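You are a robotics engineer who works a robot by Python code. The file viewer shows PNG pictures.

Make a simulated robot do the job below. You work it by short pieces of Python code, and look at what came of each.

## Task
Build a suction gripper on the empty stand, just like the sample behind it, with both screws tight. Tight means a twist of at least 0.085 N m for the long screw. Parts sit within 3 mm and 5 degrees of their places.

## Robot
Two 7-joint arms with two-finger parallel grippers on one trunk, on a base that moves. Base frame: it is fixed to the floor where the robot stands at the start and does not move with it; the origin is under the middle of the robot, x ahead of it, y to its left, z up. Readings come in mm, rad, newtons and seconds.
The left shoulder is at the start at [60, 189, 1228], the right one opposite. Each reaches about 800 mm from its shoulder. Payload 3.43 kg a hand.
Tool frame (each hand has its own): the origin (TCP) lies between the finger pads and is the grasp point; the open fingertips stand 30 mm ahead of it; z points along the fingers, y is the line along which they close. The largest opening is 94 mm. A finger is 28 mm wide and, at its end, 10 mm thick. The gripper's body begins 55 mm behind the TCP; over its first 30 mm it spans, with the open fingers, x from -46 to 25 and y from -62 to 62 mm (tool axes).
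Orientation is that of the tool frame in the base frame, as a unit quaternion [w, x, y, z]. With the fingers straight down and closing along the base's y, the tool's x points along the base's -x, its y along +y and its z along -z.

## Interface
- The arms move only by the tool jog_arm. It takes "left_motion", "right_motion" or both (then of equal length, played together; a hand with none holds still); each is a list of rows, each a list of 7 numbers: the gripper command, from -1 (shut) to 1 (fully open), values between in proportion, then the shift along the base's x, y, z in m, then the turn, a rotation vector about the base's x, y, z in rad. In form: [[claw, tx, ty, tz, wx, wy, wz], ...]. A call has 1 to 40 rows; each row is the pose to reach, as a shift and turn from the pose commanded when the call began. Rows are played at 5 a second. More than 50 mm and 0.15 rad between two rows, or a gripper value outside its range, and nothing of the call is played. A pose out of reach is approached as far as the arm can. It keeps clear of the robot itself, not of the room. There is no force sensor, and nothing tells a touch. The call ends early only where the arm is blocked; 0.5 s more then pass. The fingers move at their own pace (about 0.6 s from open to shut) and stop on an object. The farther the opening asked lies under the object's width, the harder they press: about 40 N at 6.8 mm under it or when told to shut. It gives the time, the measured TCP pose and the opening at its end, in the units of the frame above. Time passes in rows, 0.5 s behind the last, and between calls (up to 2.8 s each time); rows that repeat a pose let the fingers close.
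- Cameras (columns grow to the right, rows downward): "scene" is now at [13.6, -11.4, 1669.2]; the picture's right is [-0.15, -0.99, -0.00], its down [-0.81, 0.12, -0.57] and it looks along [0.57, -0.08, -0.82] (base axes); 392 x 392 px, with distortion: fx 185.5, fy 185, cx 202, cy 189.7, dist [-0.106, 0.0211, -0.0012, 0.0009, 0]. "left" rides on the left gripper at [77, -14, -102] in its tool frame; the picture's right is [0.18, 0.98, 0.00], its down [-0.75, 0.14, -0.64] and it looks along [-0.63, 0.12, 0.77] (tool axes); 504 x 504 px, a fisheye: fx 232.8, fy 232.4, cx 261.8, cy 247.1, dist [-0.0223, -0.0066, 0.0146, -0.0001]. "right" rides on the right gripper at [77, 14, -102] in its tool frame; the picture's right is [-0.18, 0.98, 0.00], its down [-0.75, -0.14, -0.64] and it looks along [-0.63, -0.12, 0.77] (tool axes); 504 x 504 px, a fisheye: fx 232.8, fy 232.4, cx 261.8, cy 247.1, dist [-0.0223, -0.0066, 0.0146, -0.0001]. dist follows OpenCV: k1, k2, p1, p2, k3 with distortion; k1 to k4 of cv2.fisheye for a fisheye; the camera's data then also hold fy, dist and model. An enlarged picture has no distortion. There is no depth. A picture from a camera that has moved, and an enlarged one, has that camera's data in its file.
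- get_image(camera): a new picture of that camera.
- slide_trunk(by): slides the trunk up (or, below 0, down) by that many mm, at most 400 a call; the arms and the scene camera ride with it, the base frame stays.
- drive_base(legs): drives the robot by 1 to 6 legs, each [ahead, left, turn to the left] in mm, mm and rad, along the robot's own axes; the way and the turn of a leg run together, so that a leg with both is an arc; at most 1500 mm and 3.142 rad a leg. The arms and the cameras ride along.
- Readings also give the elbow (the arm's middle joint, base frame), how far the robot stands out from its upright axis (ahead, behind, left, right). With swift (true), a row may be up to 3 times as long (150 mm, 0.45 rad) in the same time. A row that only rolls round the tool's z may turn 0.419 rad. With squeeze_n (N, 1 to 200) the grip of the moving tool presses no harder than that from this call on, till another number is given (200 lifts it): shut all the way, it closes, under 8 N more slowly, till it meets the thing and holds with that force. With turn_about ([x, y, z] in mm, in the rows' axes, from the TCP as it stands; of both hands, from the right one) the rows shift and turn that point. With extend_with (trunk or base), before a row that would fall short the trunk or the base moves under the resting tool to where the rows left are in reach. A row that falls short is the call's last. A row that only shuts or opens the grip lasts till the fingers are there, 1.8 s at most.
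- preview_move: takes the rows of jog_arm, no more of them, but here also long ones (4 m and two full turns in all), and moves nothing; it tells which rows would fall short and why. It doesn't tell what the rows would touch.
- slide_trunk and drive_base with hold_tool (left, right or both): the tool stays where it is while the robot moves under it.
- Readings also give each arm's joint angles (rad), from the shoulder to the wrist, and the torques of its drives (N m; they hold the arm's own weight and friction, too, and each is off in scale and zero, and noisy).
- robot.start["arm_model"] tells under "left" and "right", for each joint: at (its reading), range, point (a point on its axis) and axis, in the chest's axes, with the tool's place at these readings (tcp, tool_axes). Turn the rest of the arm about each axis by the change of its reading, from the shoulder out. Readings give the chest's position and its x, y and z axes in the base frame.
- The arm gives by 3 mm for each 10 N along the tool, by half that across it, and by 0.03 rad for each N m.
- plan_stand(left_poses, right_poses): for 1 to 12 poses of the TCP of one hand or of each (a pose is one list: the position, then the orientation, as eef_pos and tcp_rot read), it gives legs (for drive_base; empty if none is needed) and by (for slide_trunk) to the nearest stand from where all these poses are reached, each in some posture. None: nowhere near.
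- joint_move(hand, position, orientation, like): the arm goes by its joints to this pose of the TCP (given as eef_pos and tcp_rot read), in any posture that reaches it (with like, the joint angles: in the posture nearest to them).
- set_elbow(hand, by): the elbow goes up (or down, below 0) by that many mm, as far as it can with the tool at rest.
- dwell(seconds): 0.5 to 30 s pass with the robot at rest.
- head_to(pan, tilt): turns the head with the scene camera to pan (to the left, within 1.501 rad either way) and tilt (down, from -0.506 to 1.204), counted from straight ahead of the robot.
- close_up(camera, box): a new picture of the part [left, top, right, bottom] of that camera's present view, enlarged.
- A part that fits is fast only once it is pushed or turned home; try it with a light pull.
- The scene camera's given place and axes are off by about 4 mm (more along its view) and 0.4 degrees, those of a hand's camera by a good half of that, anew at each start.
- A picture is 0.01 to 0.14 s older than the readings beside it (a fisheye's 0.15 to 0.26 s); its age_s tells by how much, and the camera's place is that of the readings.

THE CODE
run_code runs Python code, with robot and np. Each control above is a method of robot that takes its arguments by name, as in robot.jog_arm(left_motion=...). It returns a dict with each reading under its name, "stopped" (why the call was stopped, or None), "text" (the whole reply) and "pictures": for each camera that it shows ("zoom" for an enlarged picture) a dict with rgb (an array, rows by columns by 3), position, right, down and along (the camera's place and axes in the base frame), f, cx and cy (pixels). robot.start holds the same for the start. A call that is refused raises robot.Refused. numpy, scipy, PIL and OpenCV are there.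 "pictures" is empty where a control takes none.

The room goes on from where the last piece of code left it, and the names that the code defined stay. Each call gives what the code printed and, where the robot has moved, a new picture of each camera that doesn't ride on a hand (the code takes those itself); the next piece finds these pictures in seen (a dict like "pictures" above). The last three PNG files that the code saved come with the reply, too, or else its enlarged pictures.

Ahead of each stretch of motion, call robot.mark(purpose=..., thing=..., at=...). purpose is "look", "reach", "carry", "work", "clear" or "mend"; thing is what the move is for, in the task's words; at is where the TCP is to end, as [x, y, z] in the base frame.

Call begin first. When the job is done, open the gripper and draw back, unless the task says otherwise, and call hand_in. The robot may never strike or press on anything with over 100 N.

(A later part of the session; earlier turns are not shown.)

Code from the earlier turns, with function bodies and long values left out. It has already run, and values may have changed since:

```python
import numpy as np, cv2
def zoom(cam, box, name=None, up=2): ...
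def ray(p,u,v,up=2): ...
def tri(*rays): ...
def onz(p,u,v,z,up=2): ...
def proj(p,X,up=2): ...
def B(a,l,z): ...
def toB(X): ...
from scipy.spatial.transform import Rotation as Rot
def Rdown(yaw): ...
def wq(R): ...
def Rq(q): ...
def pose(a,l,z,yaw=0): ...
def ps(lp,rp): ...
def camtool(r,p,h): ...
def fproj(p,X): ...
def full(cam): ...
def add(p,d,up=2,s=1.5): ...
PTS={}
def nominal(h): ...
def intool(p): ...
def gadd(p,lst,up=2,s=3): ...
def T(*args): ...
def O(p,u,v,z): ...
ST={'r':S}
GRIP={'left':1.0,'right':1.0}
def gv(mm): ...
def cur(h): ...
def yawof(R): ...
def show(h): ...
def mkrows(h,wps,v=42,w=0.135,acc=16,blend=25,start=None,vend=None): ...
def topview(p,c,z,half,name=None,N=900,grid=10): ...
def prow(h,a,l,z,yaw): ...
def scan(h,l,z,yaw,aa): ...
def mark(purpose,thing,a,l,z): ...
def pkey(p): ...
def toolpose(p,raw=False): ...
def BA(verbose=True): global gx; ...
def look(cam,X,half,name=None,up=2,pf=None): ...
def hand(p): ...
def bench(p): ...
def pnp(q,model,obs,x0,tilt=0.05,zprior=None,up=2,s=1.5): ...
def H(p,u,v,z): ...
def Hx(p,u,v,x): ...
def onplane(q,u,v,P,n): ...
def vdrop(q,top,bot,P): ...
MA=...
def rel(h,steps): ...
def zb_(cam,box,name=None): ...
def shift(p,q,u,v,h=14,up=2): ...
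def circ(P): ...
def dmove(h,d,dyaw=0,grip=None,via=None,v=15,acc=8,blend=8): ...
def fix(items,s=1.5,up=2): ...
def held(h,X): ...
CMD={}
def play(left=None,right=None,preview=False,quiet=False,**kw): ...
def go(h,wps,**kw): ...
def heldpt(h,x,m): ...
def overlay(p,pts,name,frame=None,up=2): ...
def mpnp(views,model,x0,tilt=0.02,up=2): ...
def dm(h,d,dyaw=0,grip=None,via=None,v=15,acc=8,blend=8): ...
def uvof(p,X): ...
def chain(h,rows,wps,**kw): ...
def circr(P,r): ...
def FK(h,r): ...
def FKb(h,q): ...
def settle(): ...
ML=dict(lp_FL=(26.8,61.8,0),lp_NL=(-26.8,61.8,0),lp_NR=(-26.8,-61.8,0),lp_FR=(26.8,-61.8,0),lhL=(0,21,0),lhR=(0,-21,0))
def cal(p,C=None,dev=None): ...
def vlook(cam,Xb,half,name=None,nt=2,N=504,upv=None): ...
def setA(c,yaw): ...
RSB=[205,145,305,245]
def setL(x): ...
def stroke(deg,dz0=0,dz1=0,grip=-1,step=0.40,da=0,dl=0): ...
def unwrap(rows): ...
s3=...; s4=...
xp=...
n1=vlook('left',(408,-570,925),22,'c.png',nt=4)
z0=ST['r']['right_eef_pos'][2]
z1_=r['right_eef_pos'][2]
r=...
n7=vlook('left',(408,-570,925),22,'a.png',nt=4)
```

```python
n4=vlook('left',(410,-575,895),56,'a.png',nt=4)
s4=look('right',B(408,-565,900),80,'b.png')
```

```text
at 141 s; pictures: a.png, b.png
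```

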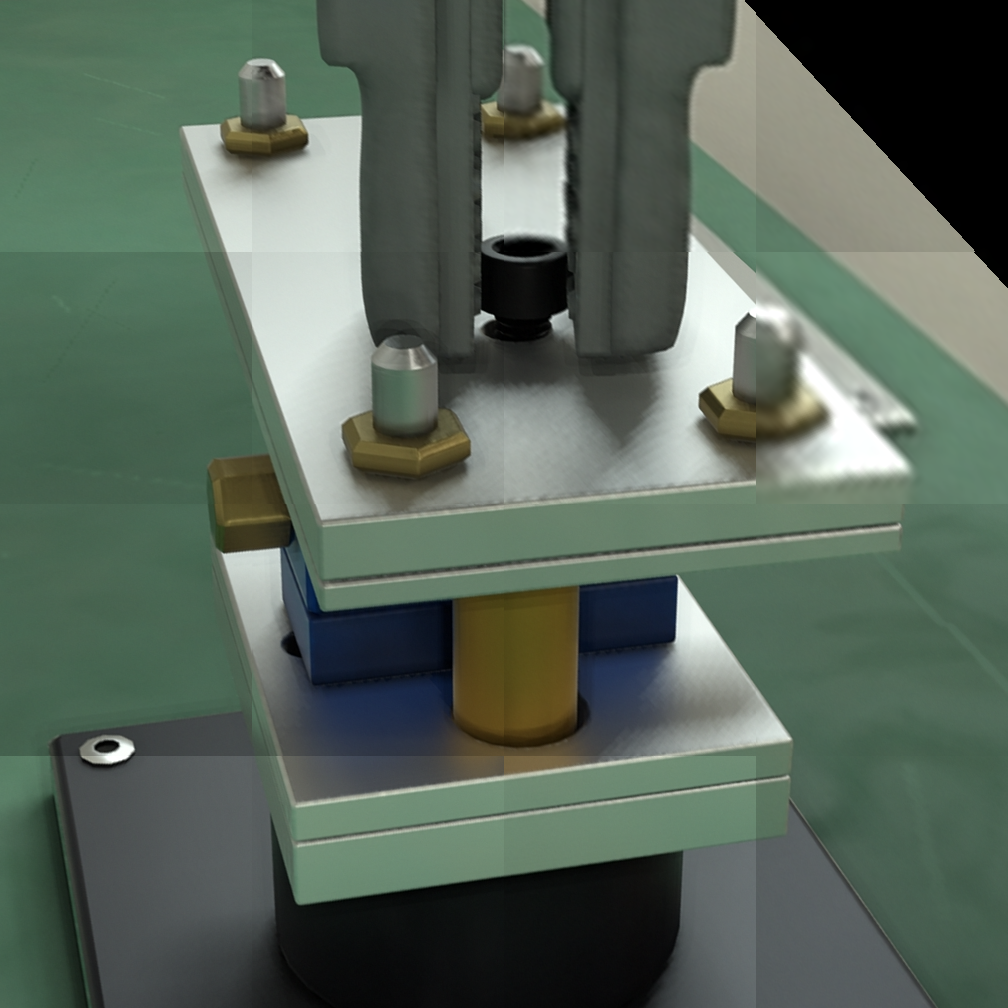

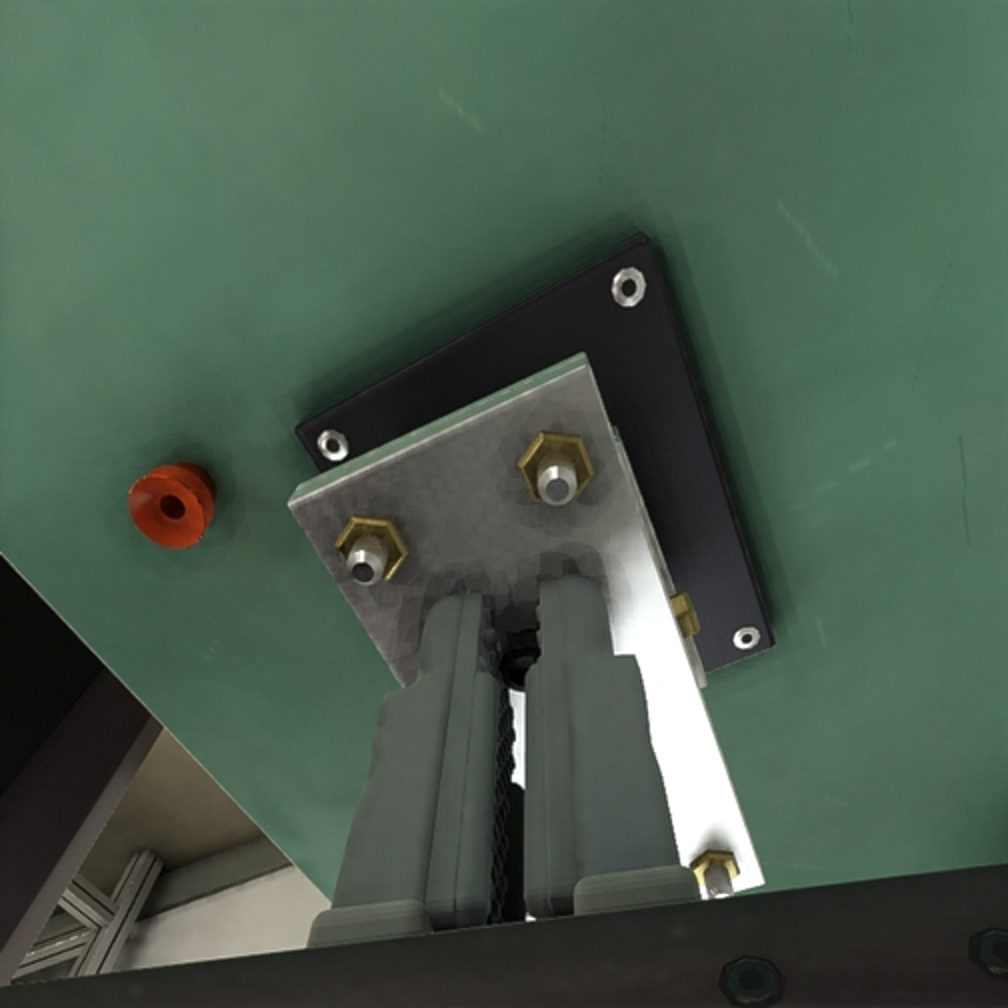

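```python
fix([(s4,dict(FL=(628,287),NL=(333,445),FR=(746,637)))],s=1.5)
xp=pnp(bench(s4),ML,dict(lp_FL=(587,364),lp_FR=(764,885),lp_NL=(288,504),nFL=(557,489),nNL=(364,571)),(408,-588,919),tilt=0.003,zprior=(919.2,0.2))
setL(xp)
fix([(n4,dict(FR=(107,750),Llp_FR=(180,127),LnFL=(404,342),LnFR=(261,63),Llp_FL=(319,521)))],s=1.5)
xa4=pnp(bench(n4),MA,dict(a1=(295,803),a2=(793,740),a4=(213,545)),(408.8,-588.4,873.1),tilt=0.002,zprior=(873.1,0.2))
print('cbL',xa4[:3]+Rot.from_rotvec([0,0,xa4[5]]).apply(MA['cbL']),'hole L',toB(PTS['LlhL']),'hole R',toB(PTS['LlhR']))
print('spacer foot',circr([O(n4,u,v,873.1) for u,v in [(455,722),(476,740),(516,747),(556,739),(577,720)]],7))
print('head',O(n4,525,248,928.0),'tcp',toB(cur('right')[0]))
```

```text
fix [0.44, -0.27, 0.19, -0.19, -0.26, 0.01] sd [0.3, 0.31, 0.55] res px [-0.1, -0.0, 0.4, -0.3, 0.3, 0.9]
pos [409.6, -588.78, 919.26] rx,ry,yaw deg [-0.08, 0.0, -2.59] sd [0.17, 0.13, 0.18] [0.15, 0.17, 0.16] rms px 0.7
fix [0.29, -0.48, 0.33, -0.83, 0.47, -1.01] sd [0.21, 0.46, 0.27] res px [2.6, -0.6, 0.5, -0.6, -0.6, 0.0, -0.1, -0.1, -1.3, 0.5]
pos [409.45, -588.59, 872.74] rx,ry,yaw deg [0.41, 0.06, -1.23] sd [0.13, 0.34, 0.18] [0.1, 0.11, 0.19] rms px 4.8
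cbL [ 409.9 -567.6  872.7] hole L [ 410.6 -567.8  919.3] hole R [ 408.7 -609.8  919.3]
spacer foot [410.57, -567.58, 0.04]
head [ 409.7 -567.5  928. ] tcp [ 409.8 -568.1  951.5]
at 141 s; pictures: none, as the robot has not moved
```

```python
mark('work','second screw',409,-567.6,950)
r=play(right=stroke(-360,-0.6,-1.6,step=0.36,da=-0.7)); settle()
n8=vlook('left',(408,-570,925),22,'a.png',nt=4)
```

```text
19 rows, t 145.6 stopped None
right TCP(bench) [409.51, -567.59, 950.2] yaw -105.24 tilt mrad [1.1, 2.4] gap 8.5 read [ 408.9 -568.5  950.3] q [-0.826, 0.278, 1.189, 1.67, 1.466, 0.0, 1.208] tau [-0.74, -6.32, -4.51, 0.12, 0.16, -0.1, 0.15]
   meas-cmd [0.9 0.4 1.1] [ 1.  -3.7 -1.2]
at 146 s; pictures: scene, a.png
```

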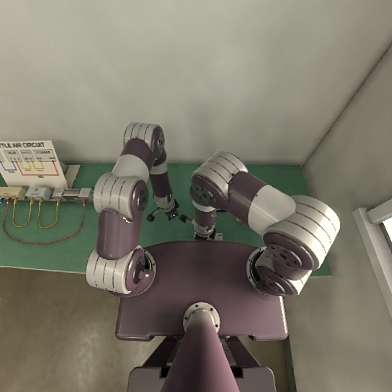

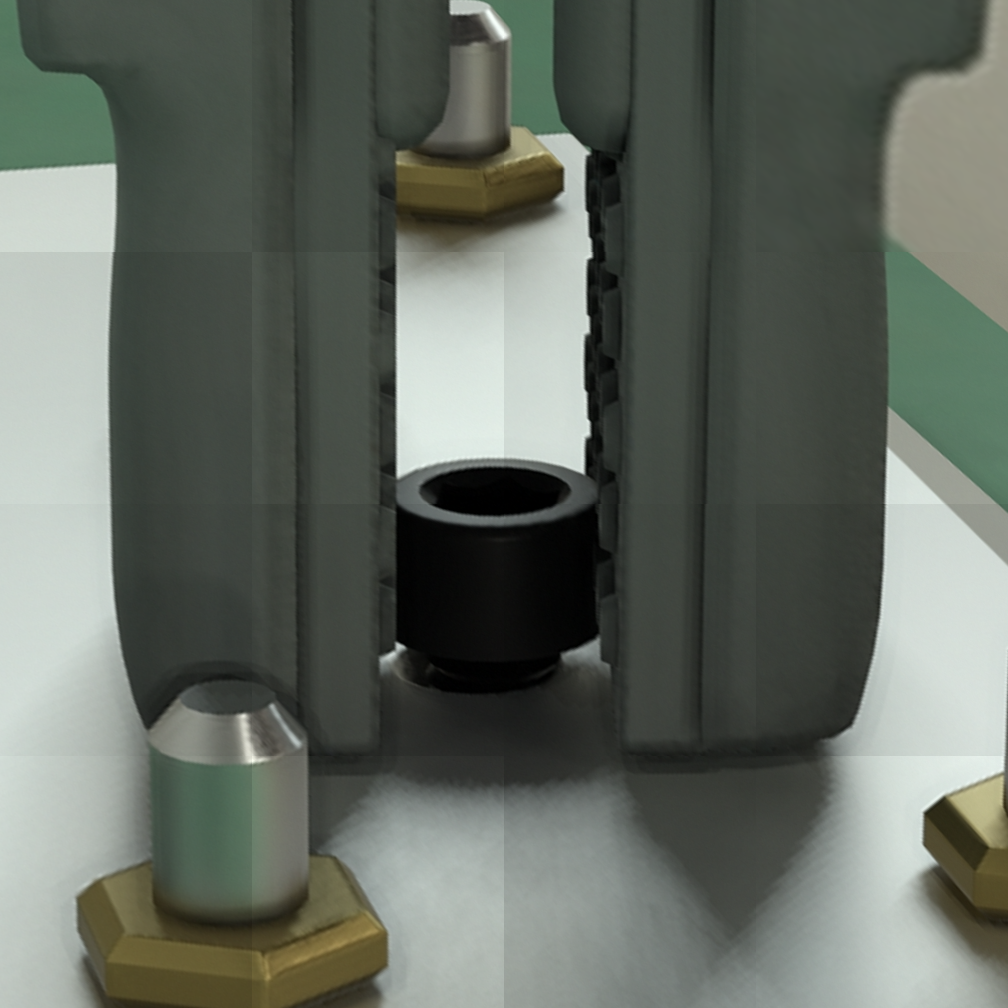

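```python
rr=stroke(-175,0.5,0.1,step=0.36)
r=play(right=rr,preview=True)
r=play(right=rr); settle()
n9=vlook('left',(408,-570,925),22,'a.png',nt=4)
s7=zb_('right',RSB,'b.png')
```

```text
10 rows; every row is in reach
10 rows, t 148.5 stopped None
right TCP(bench) [409.54, -565.5, 949.28] yaw 80.00 tilt mrad [0.5, -0.5] gap 8.5 read [ 409.8 -568.7  950.1] q [-0.829, 0.278, 1.194, 1.662, 2.883, -0.01, 2.847] tau [-0.75, -7.83, -5.17, -0.46, 0.0, -0.32, 0.13]
   meas-cmd [ 0.7  2.4 -0.2] [1.  1.4 3.3]
at 149 s; pictures: scene, a.png, b.png
```

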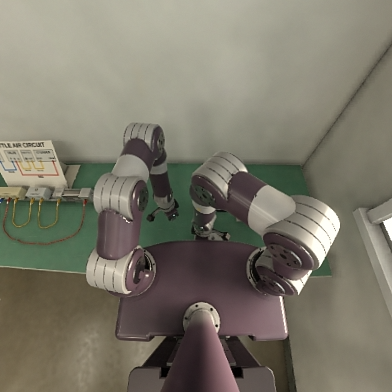

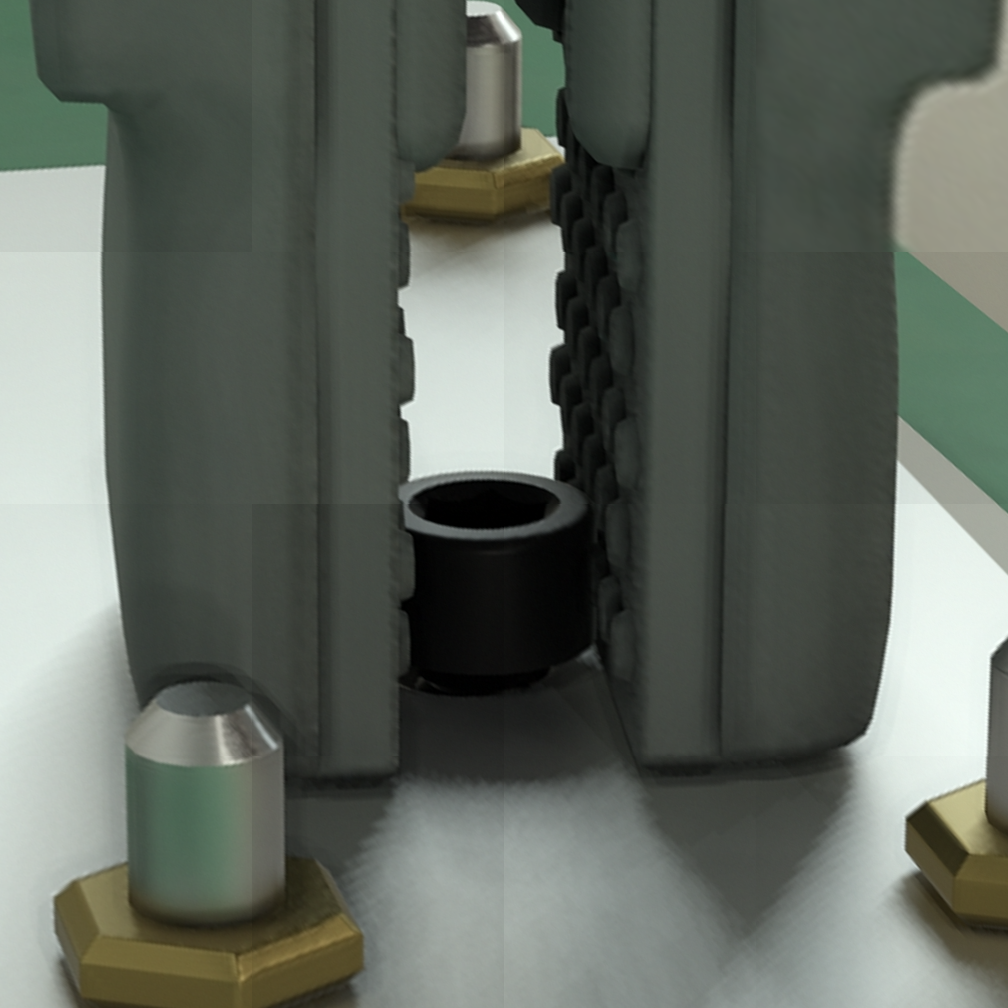

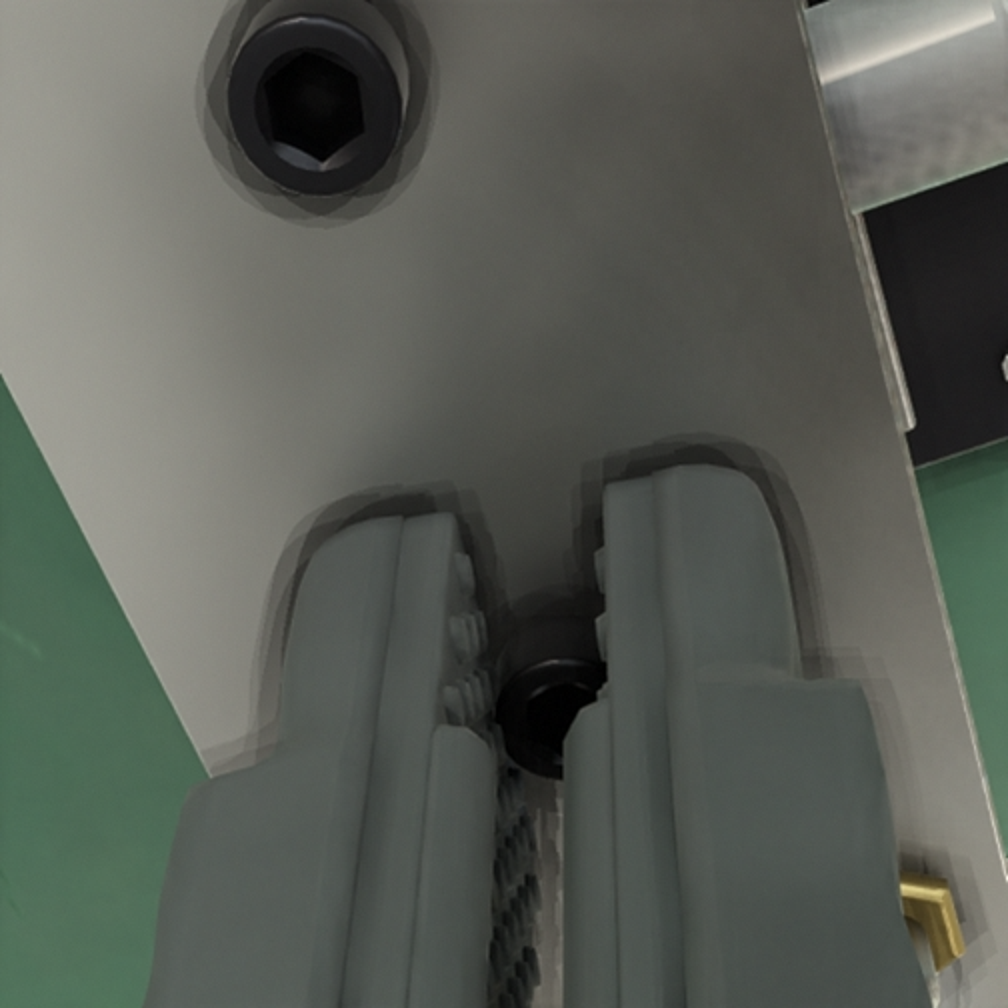

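```python
def pre(rows,first):
    d=np.array(first[-1][1:4]); return first+[[x[0]]+[float(v) for v in np.array(x[1:4])+d]+x[4:] for x in rows]
rr=pre(stroke(380,0,0,grip=gv(16),step=0.41),rel('right',[(gv(16),0,0,1.7)]))
r=play(right=rr,quiet=True)
r=play(right=stroke(240,0,0,grip=gv(16),step=0.41)); settle()
n9=vlook('left',(408,-570,925),22,'a.png',nt=4)
s7=zb_('right',RSB,'b.png')
```

```text
12 rows, t 156.3 stopped None
right TCP(bench) [409.66, -568.25, 949.82] yaw -19.62 tilt mrad [-1.2, -2.5] gap 15.2 read [ 408.7 -568.3  951.2] q [-0.829, 0.307, 1.169, 1.67, -2.473, 0.003, -2.625] tau [-1.48, -8.81, -5.36, -1.0, 0.16, -0.07, 0.16]
   meas-cmd [ 0.7 -1.  -0.9] [-2.2  0.3  8.4]
at 157 s; pictures: scene, a.png, b.png
```

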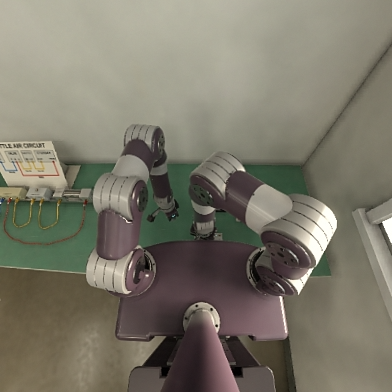

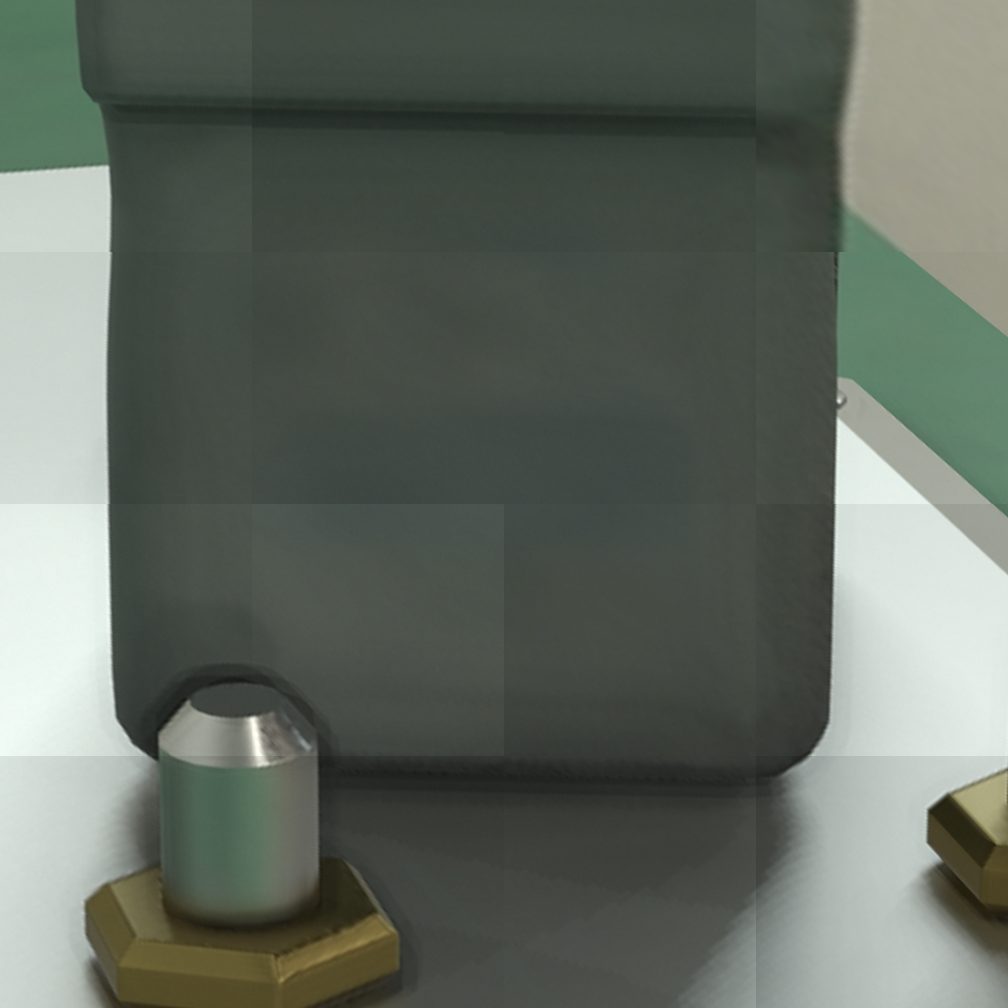

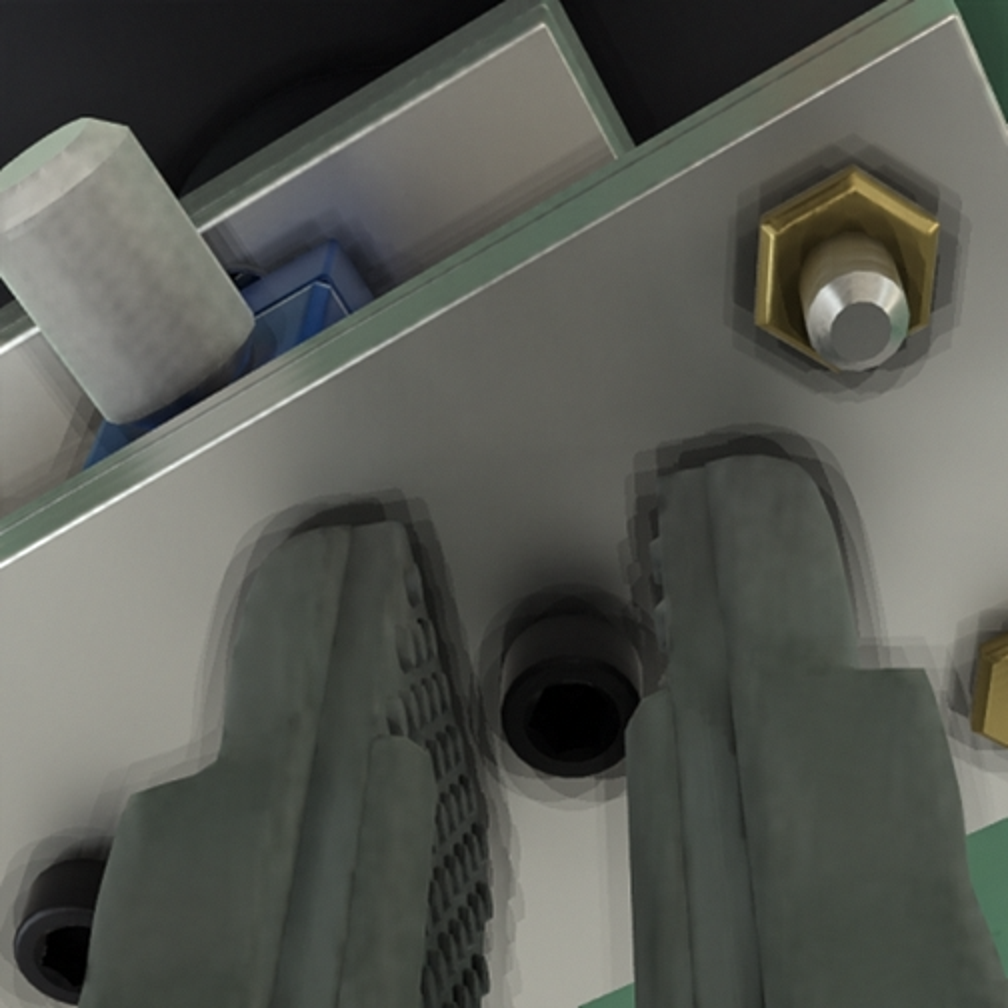

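```python
ring=[(502,712),(641,712),(572,776),(522,758),(622,758),(572,655)]
for z in (-24,-25,-26): print(z,circ([H(s7,u,v,z-0.5) for u,v in ring]))
x=pnp(hand(s7),ML,dict(lp_NL=(956,17),nNL=(861,334)),(0,-20,-32,18),tilt=0.001,zprior=(-32,3))
s4=look('right',B(400,-575,905),80,'b.png')
```

```text
-24 [-0.17, 0.41, 4.77, 0.02]
-25 [0.43, 0.3, 4.81, 0.02]
-26 [1.04, 0.19, 4.85, 0.02]
pos [7.62, -19.46, -31.69] rx,ry,yaw deg [0.0, 0.0, 19.31] sd [0.49, 0.35, 0.79] [0.06, 0.06, 0.48] rms px 0.0
at 157 s; pictures: b.png
```

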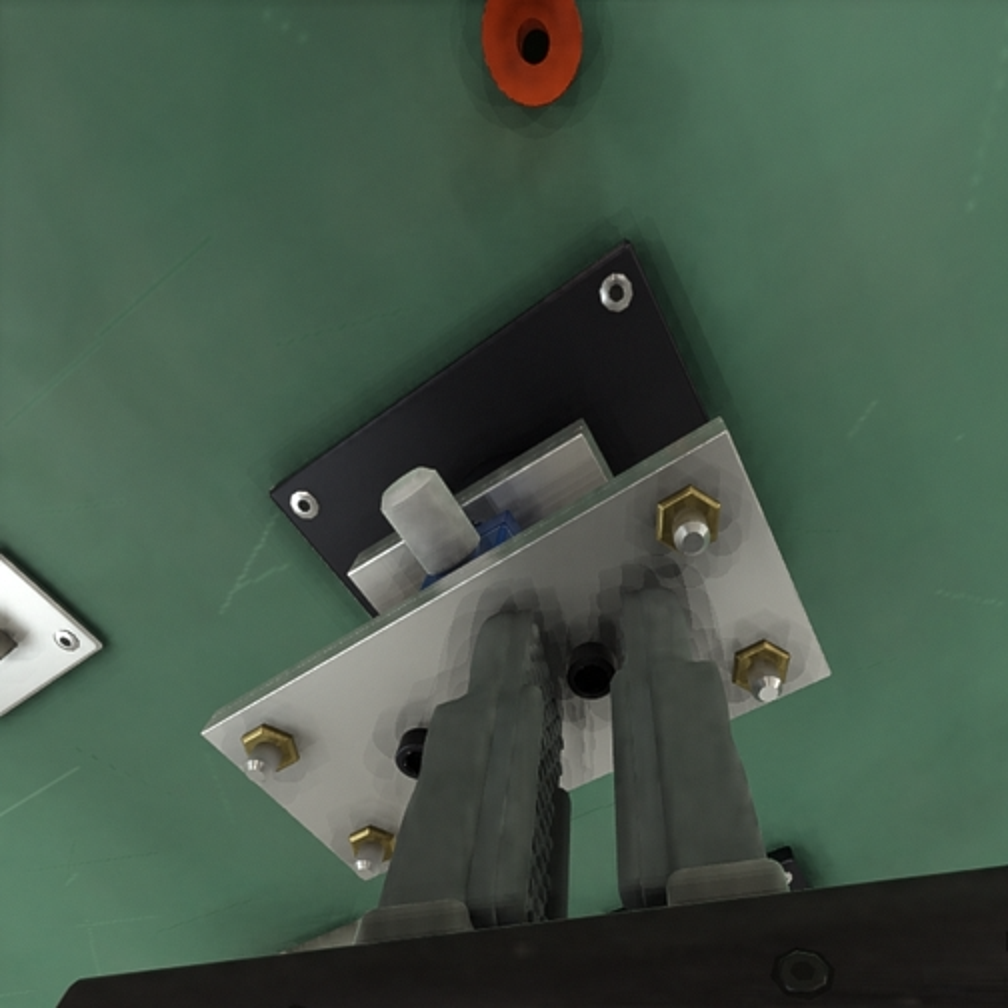

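```python
fix([(s4,dict(NL=(616,292),NR=(304,504)))],s=1.5)
ob=dict(lp_NL=(725,430),lp_FL=(831,673),lp_NR=(201,733),lp_FR=(363,881),nNL=(693,543),nFL=(769,694))
xp=pnp(bench(s4),ML,ob,(408,-588,919),tilt=0.003,zprior=(919.2,0.2))
xa4=pnp(bench(s4),MA,dict(a2=(581,432),a3=(349,574)),(408.8,-588.4,873.1),tilt=0.001,zprior=(873.1,0.2))
x=pnp(hand(s4),ML,ob,(7,-20,-32,18),tilt=0.005)
print('hole L in hand',x[:3]+Rot.from_rotvec([0,0,x[5]]).apply(ML['lhL']))
```

```text
fix [-0.04, 0.55, -0.23, 0.29, 0.05, 0.14] sd [0.31, 0.34, 0.61] res px [-0.2, -0.3, 0.9, 0.0]
pos [409.85, -588.69, 919.34] rx,ry,yaw deg [-0.07, -0.0, -0.56] sd [0.16, 0.12, 0.17] [0.15, 0.16, 0.14] rms px 1.1
pos [408.98, -588.23, 873.1] rx,ry,yaw deg [0.0, -0.0, -0.72] sd [0.24, 0.32, 0.2] [0.06, 0.06, 0.4] rms px 0.1
pos [7.4, -19.42, -31.56] rx,ry,yaw deg [0.07, -0.01, 19.44] sd [0.22, 0.12, 0.38] [0.22, 0.25, 0.15] rms px 1.0
hole L in hand [  0.4   0.4 -31.6]
at 157 s; pictures: none, as the robot has not moved
```

```python
setL(xp)
n10=vlook('left',(410,-575,910),52,'a.png',nt=4)
fix([(n9,dict(LnFL=(238,699)))],s=1.5)
q=bench(n9); hc=toB(PTS['LlhL']); hv=q['position'][:2]-hc[:2]; D=np.linalg.norm(hv); hv/=D
for y in (13,15,17):
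    print(y,onplane(q,480,773,np.r_[hc[:2]+hv*y,0],np.r_[hv,0])[2]-919.3)
for nm,p,nip,uv,hd in (('n7',n7,(193,698),(640,737),(475,643)),('n8',n8,(228,697),(660,755),(497,663))):
    q=bench(p); zn=onplane(q,*nip,toB(PTS['LnFL']),np.r_[hv,0])[2]-11
    print(nm,'tip',onplane(q,*uv,np.r_[hc[:2]+hv*12.5,0],np.r_[hv,0])[2]-zn,'head under',onplane(q,*hd,np.r_[hc[:2]+hv*4.7,0],np.r_[hv,0])[2]-zn)
```

```text
fix [0.06, -0.2, 0.53, -0.23, -0.05, 0.01] sd [0.23, 0.65, 0.32] res px [-0.0, -0.1]
13 0.1251157031748562
15 0.94031310927096
17 1.7555105153670638
n7 tip 1.431087051918098 head under 2.618271076705355
n8 tip 0.5592488324266469 head under 1.6410176885017336
at 157 s; pictures: a.png
```

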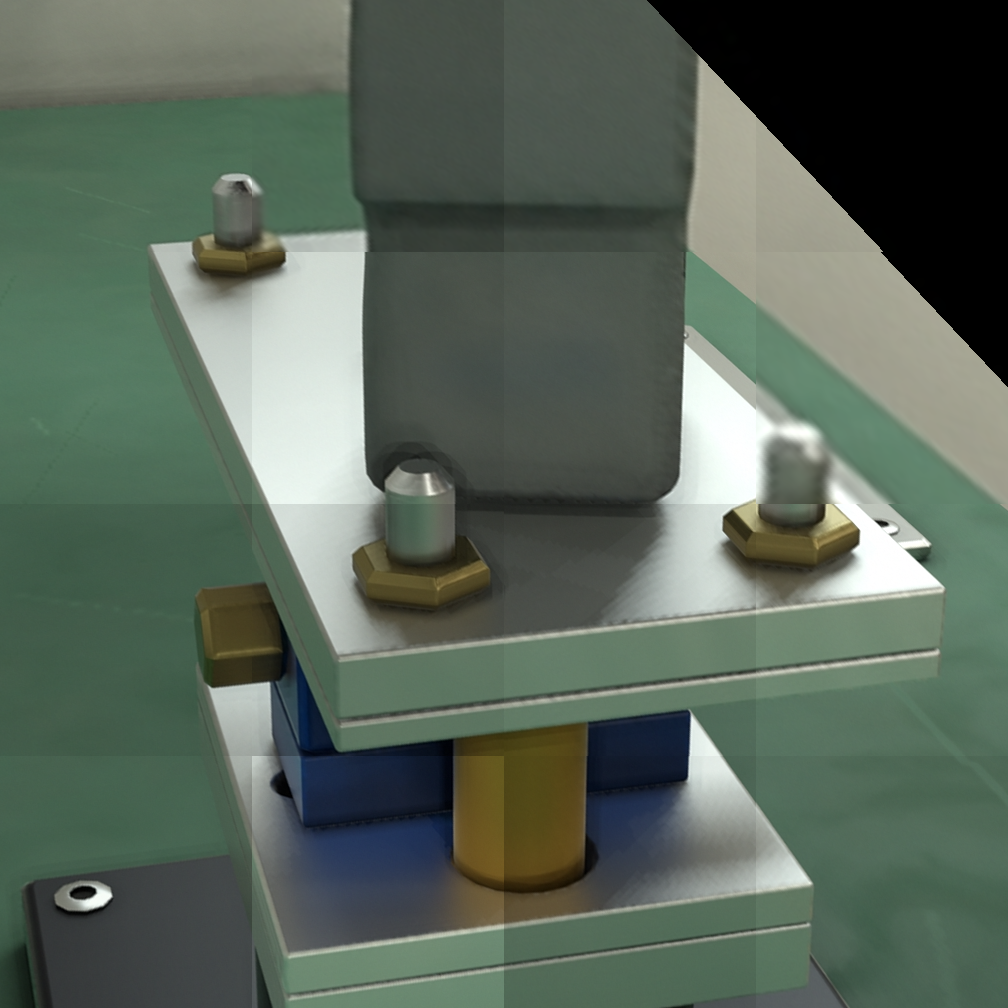

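```python
rr=pre(stroke(-265,0,-0.7,step=0.36),rel('right',[(gv(12),0.4,0.25,0.7),(-1,0.4,0.25,0.7)]))
r=play(right=rr); settle()
n9=vlook('left',(408,-570,925),22,'a.png',nt=4)
s7=zb_('right',RSB,'b.png')
def taus(n=4):
    t=np.array([robot.dwell(seconds=0.5)['right_joint torques'] for _ in range(n)]); print('tau',np.round(t.mean(0),3).tolist(),'sd',np.round(t.std(0),3).tolist())
print(ST['r']['right_joint torques'])
```

```text
16 rows, t 160.5 stopped None
right TCP(bench) [409.56, -566.98, 951.08] yaw 74.78 tilt mrad [0.4, -0.5] gap 8.3 read [ 409.  -568.6  950.7] q [-0.826, 0.278, 1.213, 1.644, -0.173, 0.005, -0.295] tau [-0.34, -7.9, -6.19, -0.24, 0.06, 0.07, 0.11]
   meas-cmd [0.  0.3 0.6] [ 0.5  0.6 -4.2]
[-0.95, -8.51, -5.3, -0.48, 0.02, 0.22, 0.13]
at 161 s; pictures: scene, a.png, b.png
```

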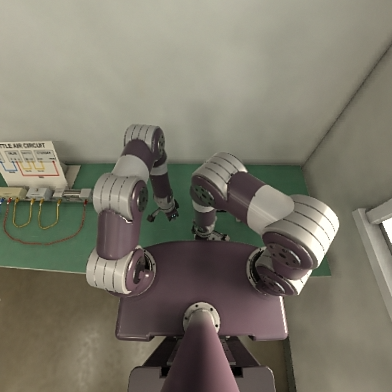

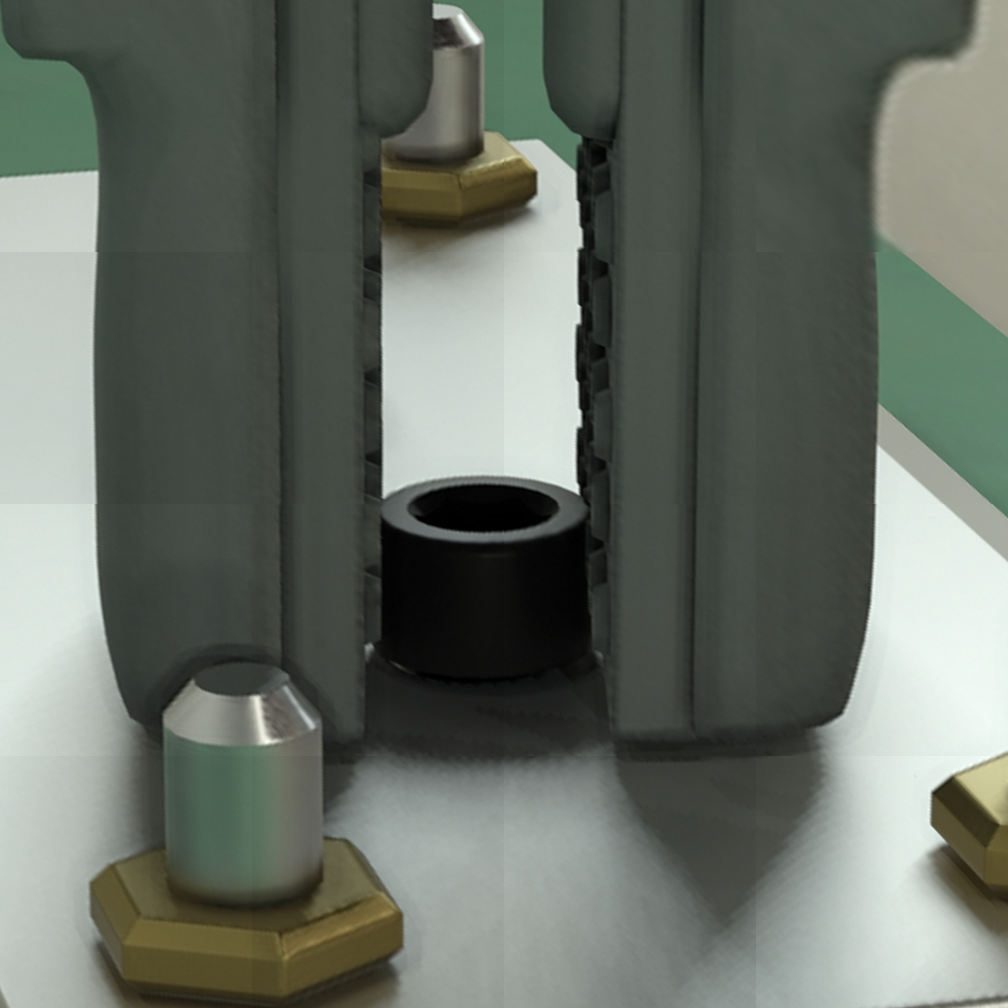

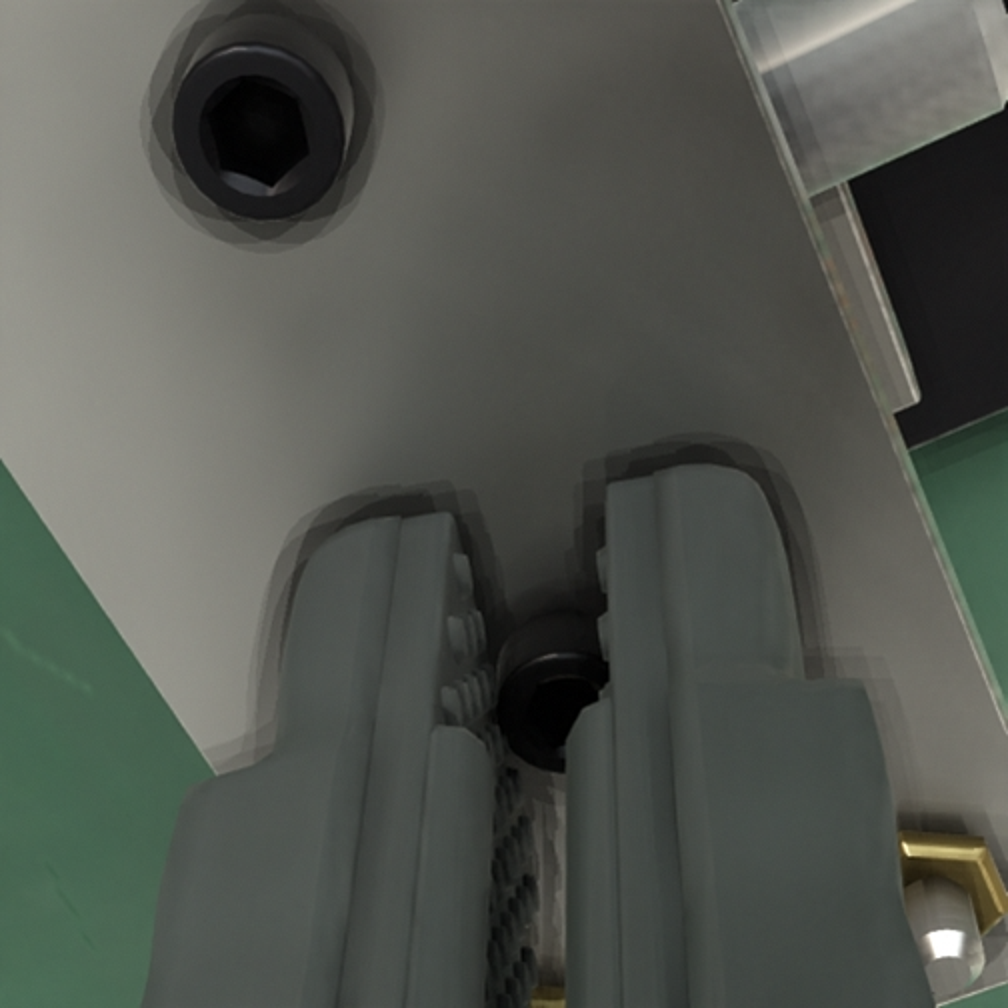

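```python
show('right'); show('left')
print(CMD, GRIP)
```

```text
right TCP(bench) [409.55, -567.21, 951.14] yaw 74.72 tilt mrad [-0.2, 0.7] gap 8.3 read [ 408.9 -568.8  950.7] q [-0.824, 0.288, 1.197, 1.656, -0.173, -0.003, -0.297] tau [-0.95, -8.51, -5.3, -0.48, 0.02, 0.22, 0.13]
left TCP(bench) [527.21, -410.88, 899.66] yaw -55.16 tilt mrad [0.3, -0.8] gap 17.3 read [ 526.3 -409.9  900.6] q [-0.155, 0.981, 0.405, 1.909, 0.005, -0.152, -0.827] tau [0.04, -12.31, -5.69, 0.54, -0.11, 0.02, 0.04]
{'left': (array([ 649.3, -157.8,  900.2]), Rotation.from_matrix(array([[-0.9,  0.5, -0. ],
                            [ 0.5,  0.9, -0. ],
                            [ 0. , -0. , -1. ]]))), 'right': (array([ 605.9, -349.7,  950.7]), Rotation.from_matrix(array([[ 0.2, -1. ,  0. ],
                            [-1. , -0.2, -0. ],
                            [ 0. , -0. , -1. ]])))} {'left': -1.0, 'right': -1.0}
at 161 s; pictures: none, as the robot has not moved
```

```python
pv=vlook('left',(409.5,-580,900),55,'a.png',nt=4)
pv2=vlook('left',(409.5,-567.5,922),14,'b.png',nt=2)
ps=look('scene',B(409,-588,890),90,'c.png')
print(toB(pv['position']))
```

```text
[ 471.6 -355.4 1001.9]
at 161 s; pictures: a.png, b.png, c.png
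```

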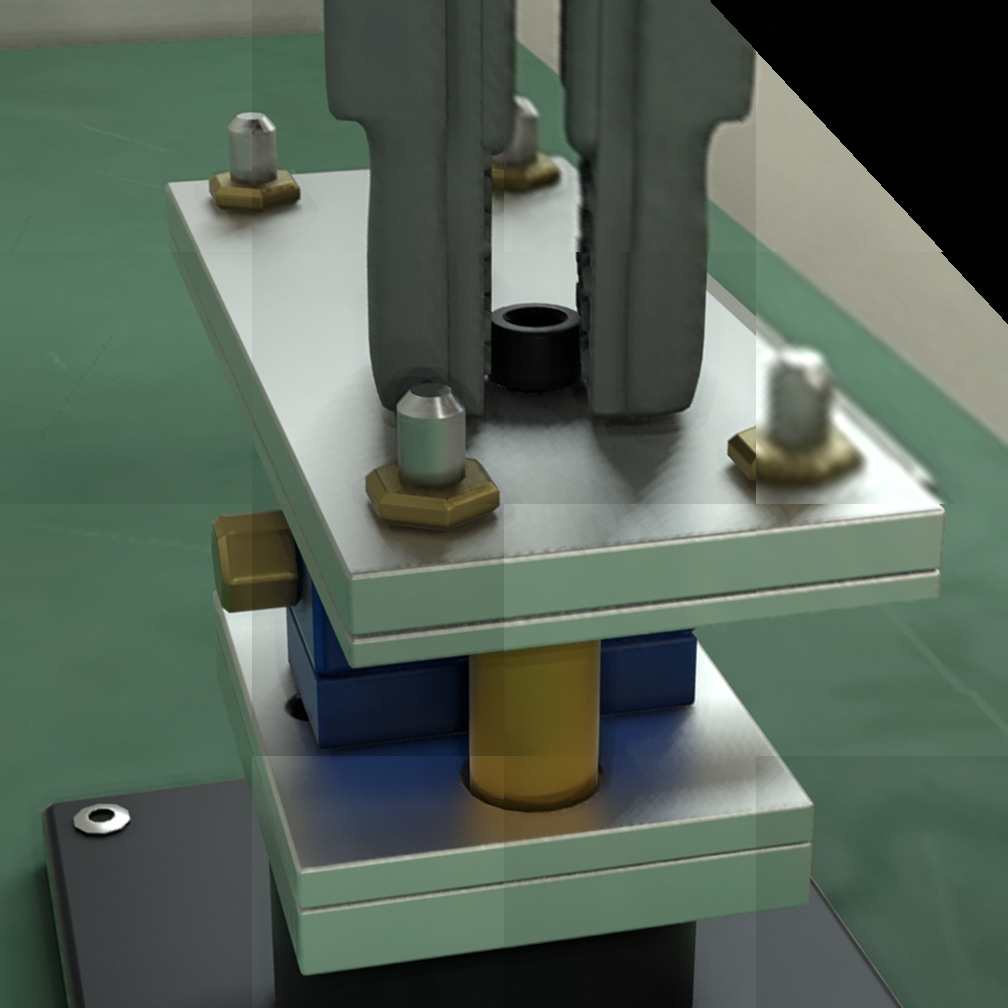

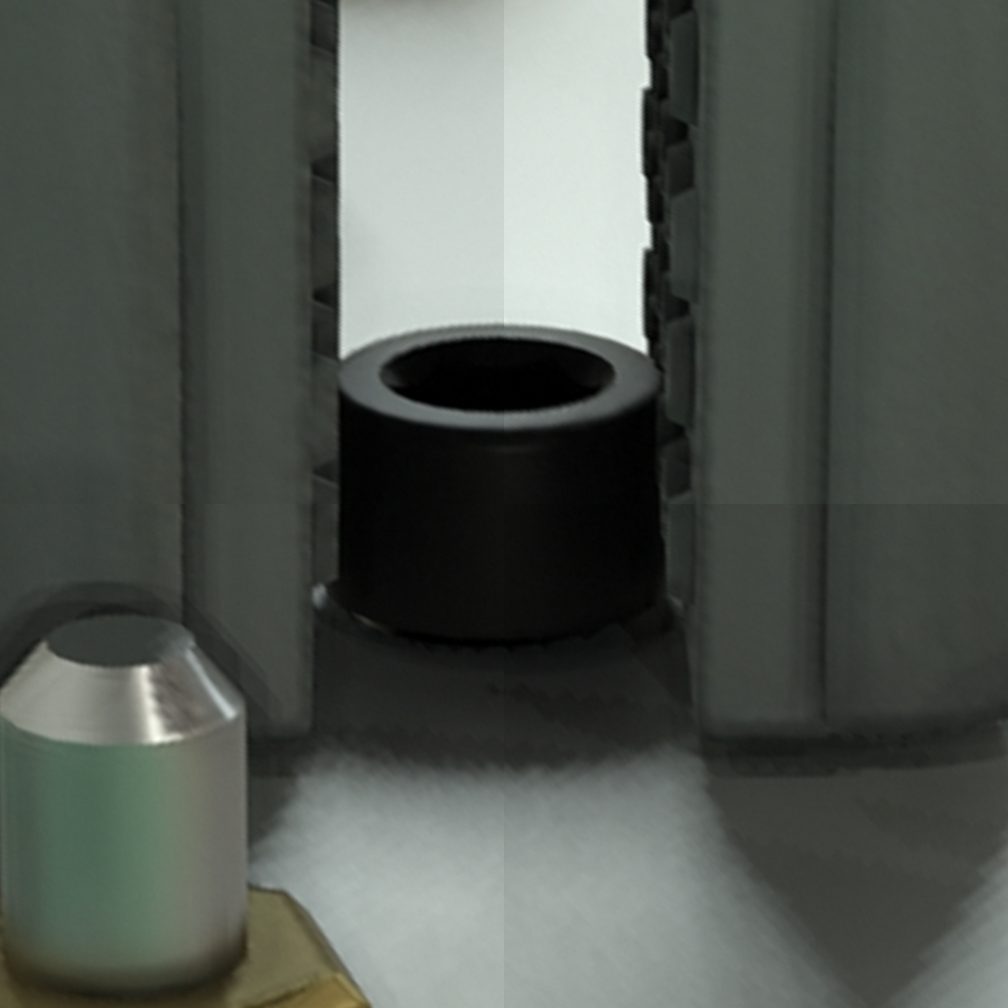

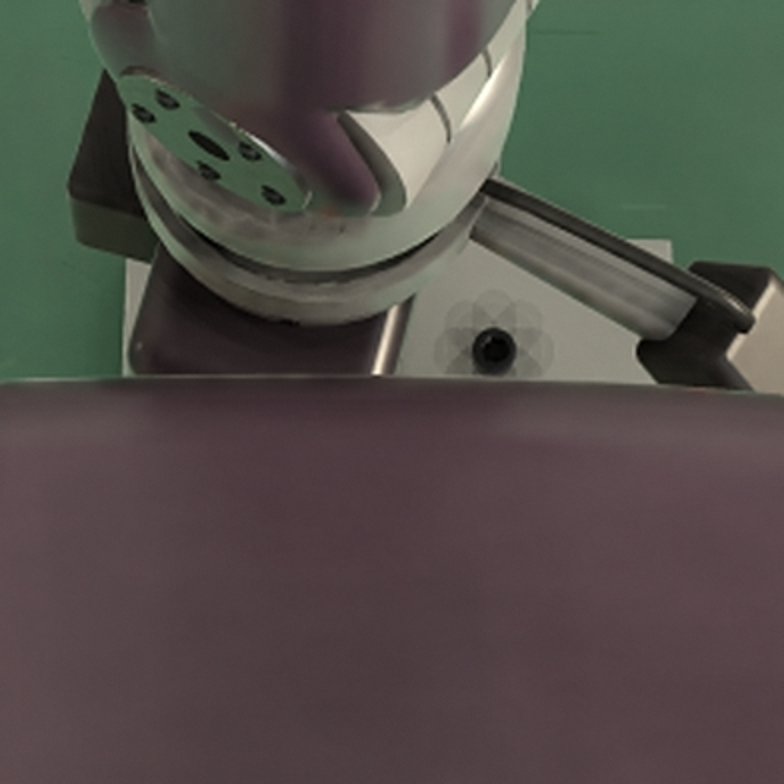

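```python
fix([(pv,{'FR':(102,817)})])
x=pnp(bench(pv),ML,{'lp_FL':(352,573),'lp_NL':(943,508),'lp_FR':(168,183),'nFL':(432,389),'nFR':(253,116)},(409.5,-588.5,919.3,0),tilt=0.05)
x=pnp(bench(pv),MA,{'a1':(302,872),'a2':(812,803),'a4':(216,592)},(409.5,-588.5,873.1,0),tilt=0.05)
for k,uv in {'lp_FL':(352,573),'lp_NL':(943,508),'lp_FR':(168,183)}.items(): print(k,O(pv,*uv,919.3))
for k,uv in {'a1':(302,872),'a2':(812,803)}.items(): print(k,O(pv,*uv,873.1))
```

```text
fix [-0.39, -0.39, 0.38, -0.35, 0.06, -0.29] sd [0.39, 0.6, 0.47] res px [0.3, -0.3]
pos [408.51, -590.97, 918.65] rx,ry,yaw deg [0.32, -0.15, -0.47] sd [0.14, 0.53, 0.21] [0.1, 0.2, 0.09] rms px 0.6
pos [408.17, -590.03, 872.34] rx,ry,yaw deg [0.28, 0.06, -1.18] sd [0.2, 0.75, 0.44] [0.26, 0.3, 0.21] rms px 0.0
lp_FL [ 435.9 -528.8  919.3]
lp_NL [ 382.7 -528.1  919.3]
lp_FR [ 435.2 -649.4  919.3]
a1 [ 436.7 -555.9  873.1]
a2 [ 381.6 -554.8  873.1]
at 161 s; pictures: none, as the robot has not moved
```

```python
r=robot.get_image(camera='right'); print(list(r.keys()))
def tq(n=12):
    t=np.array([robot.get_image(camera='right')['right_joint torques'] for _ in range(n)]); print('tau',np.round(t.mean(0),3).tolist(),'sd',np.round(t.std(0),3).tolist()); return t.mean(0)
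try: tq()
except Exception as e: print(e)
z0=zb_('right',RSB,'a.png')
z0b=look('right',B(409.55,-567.3,925.8),8,'b.png')
```

```text
['stopped', 'text', 'taken', 'pictures']
'right_joint torques'
at 161 s; pictures: a.png, b.png
```

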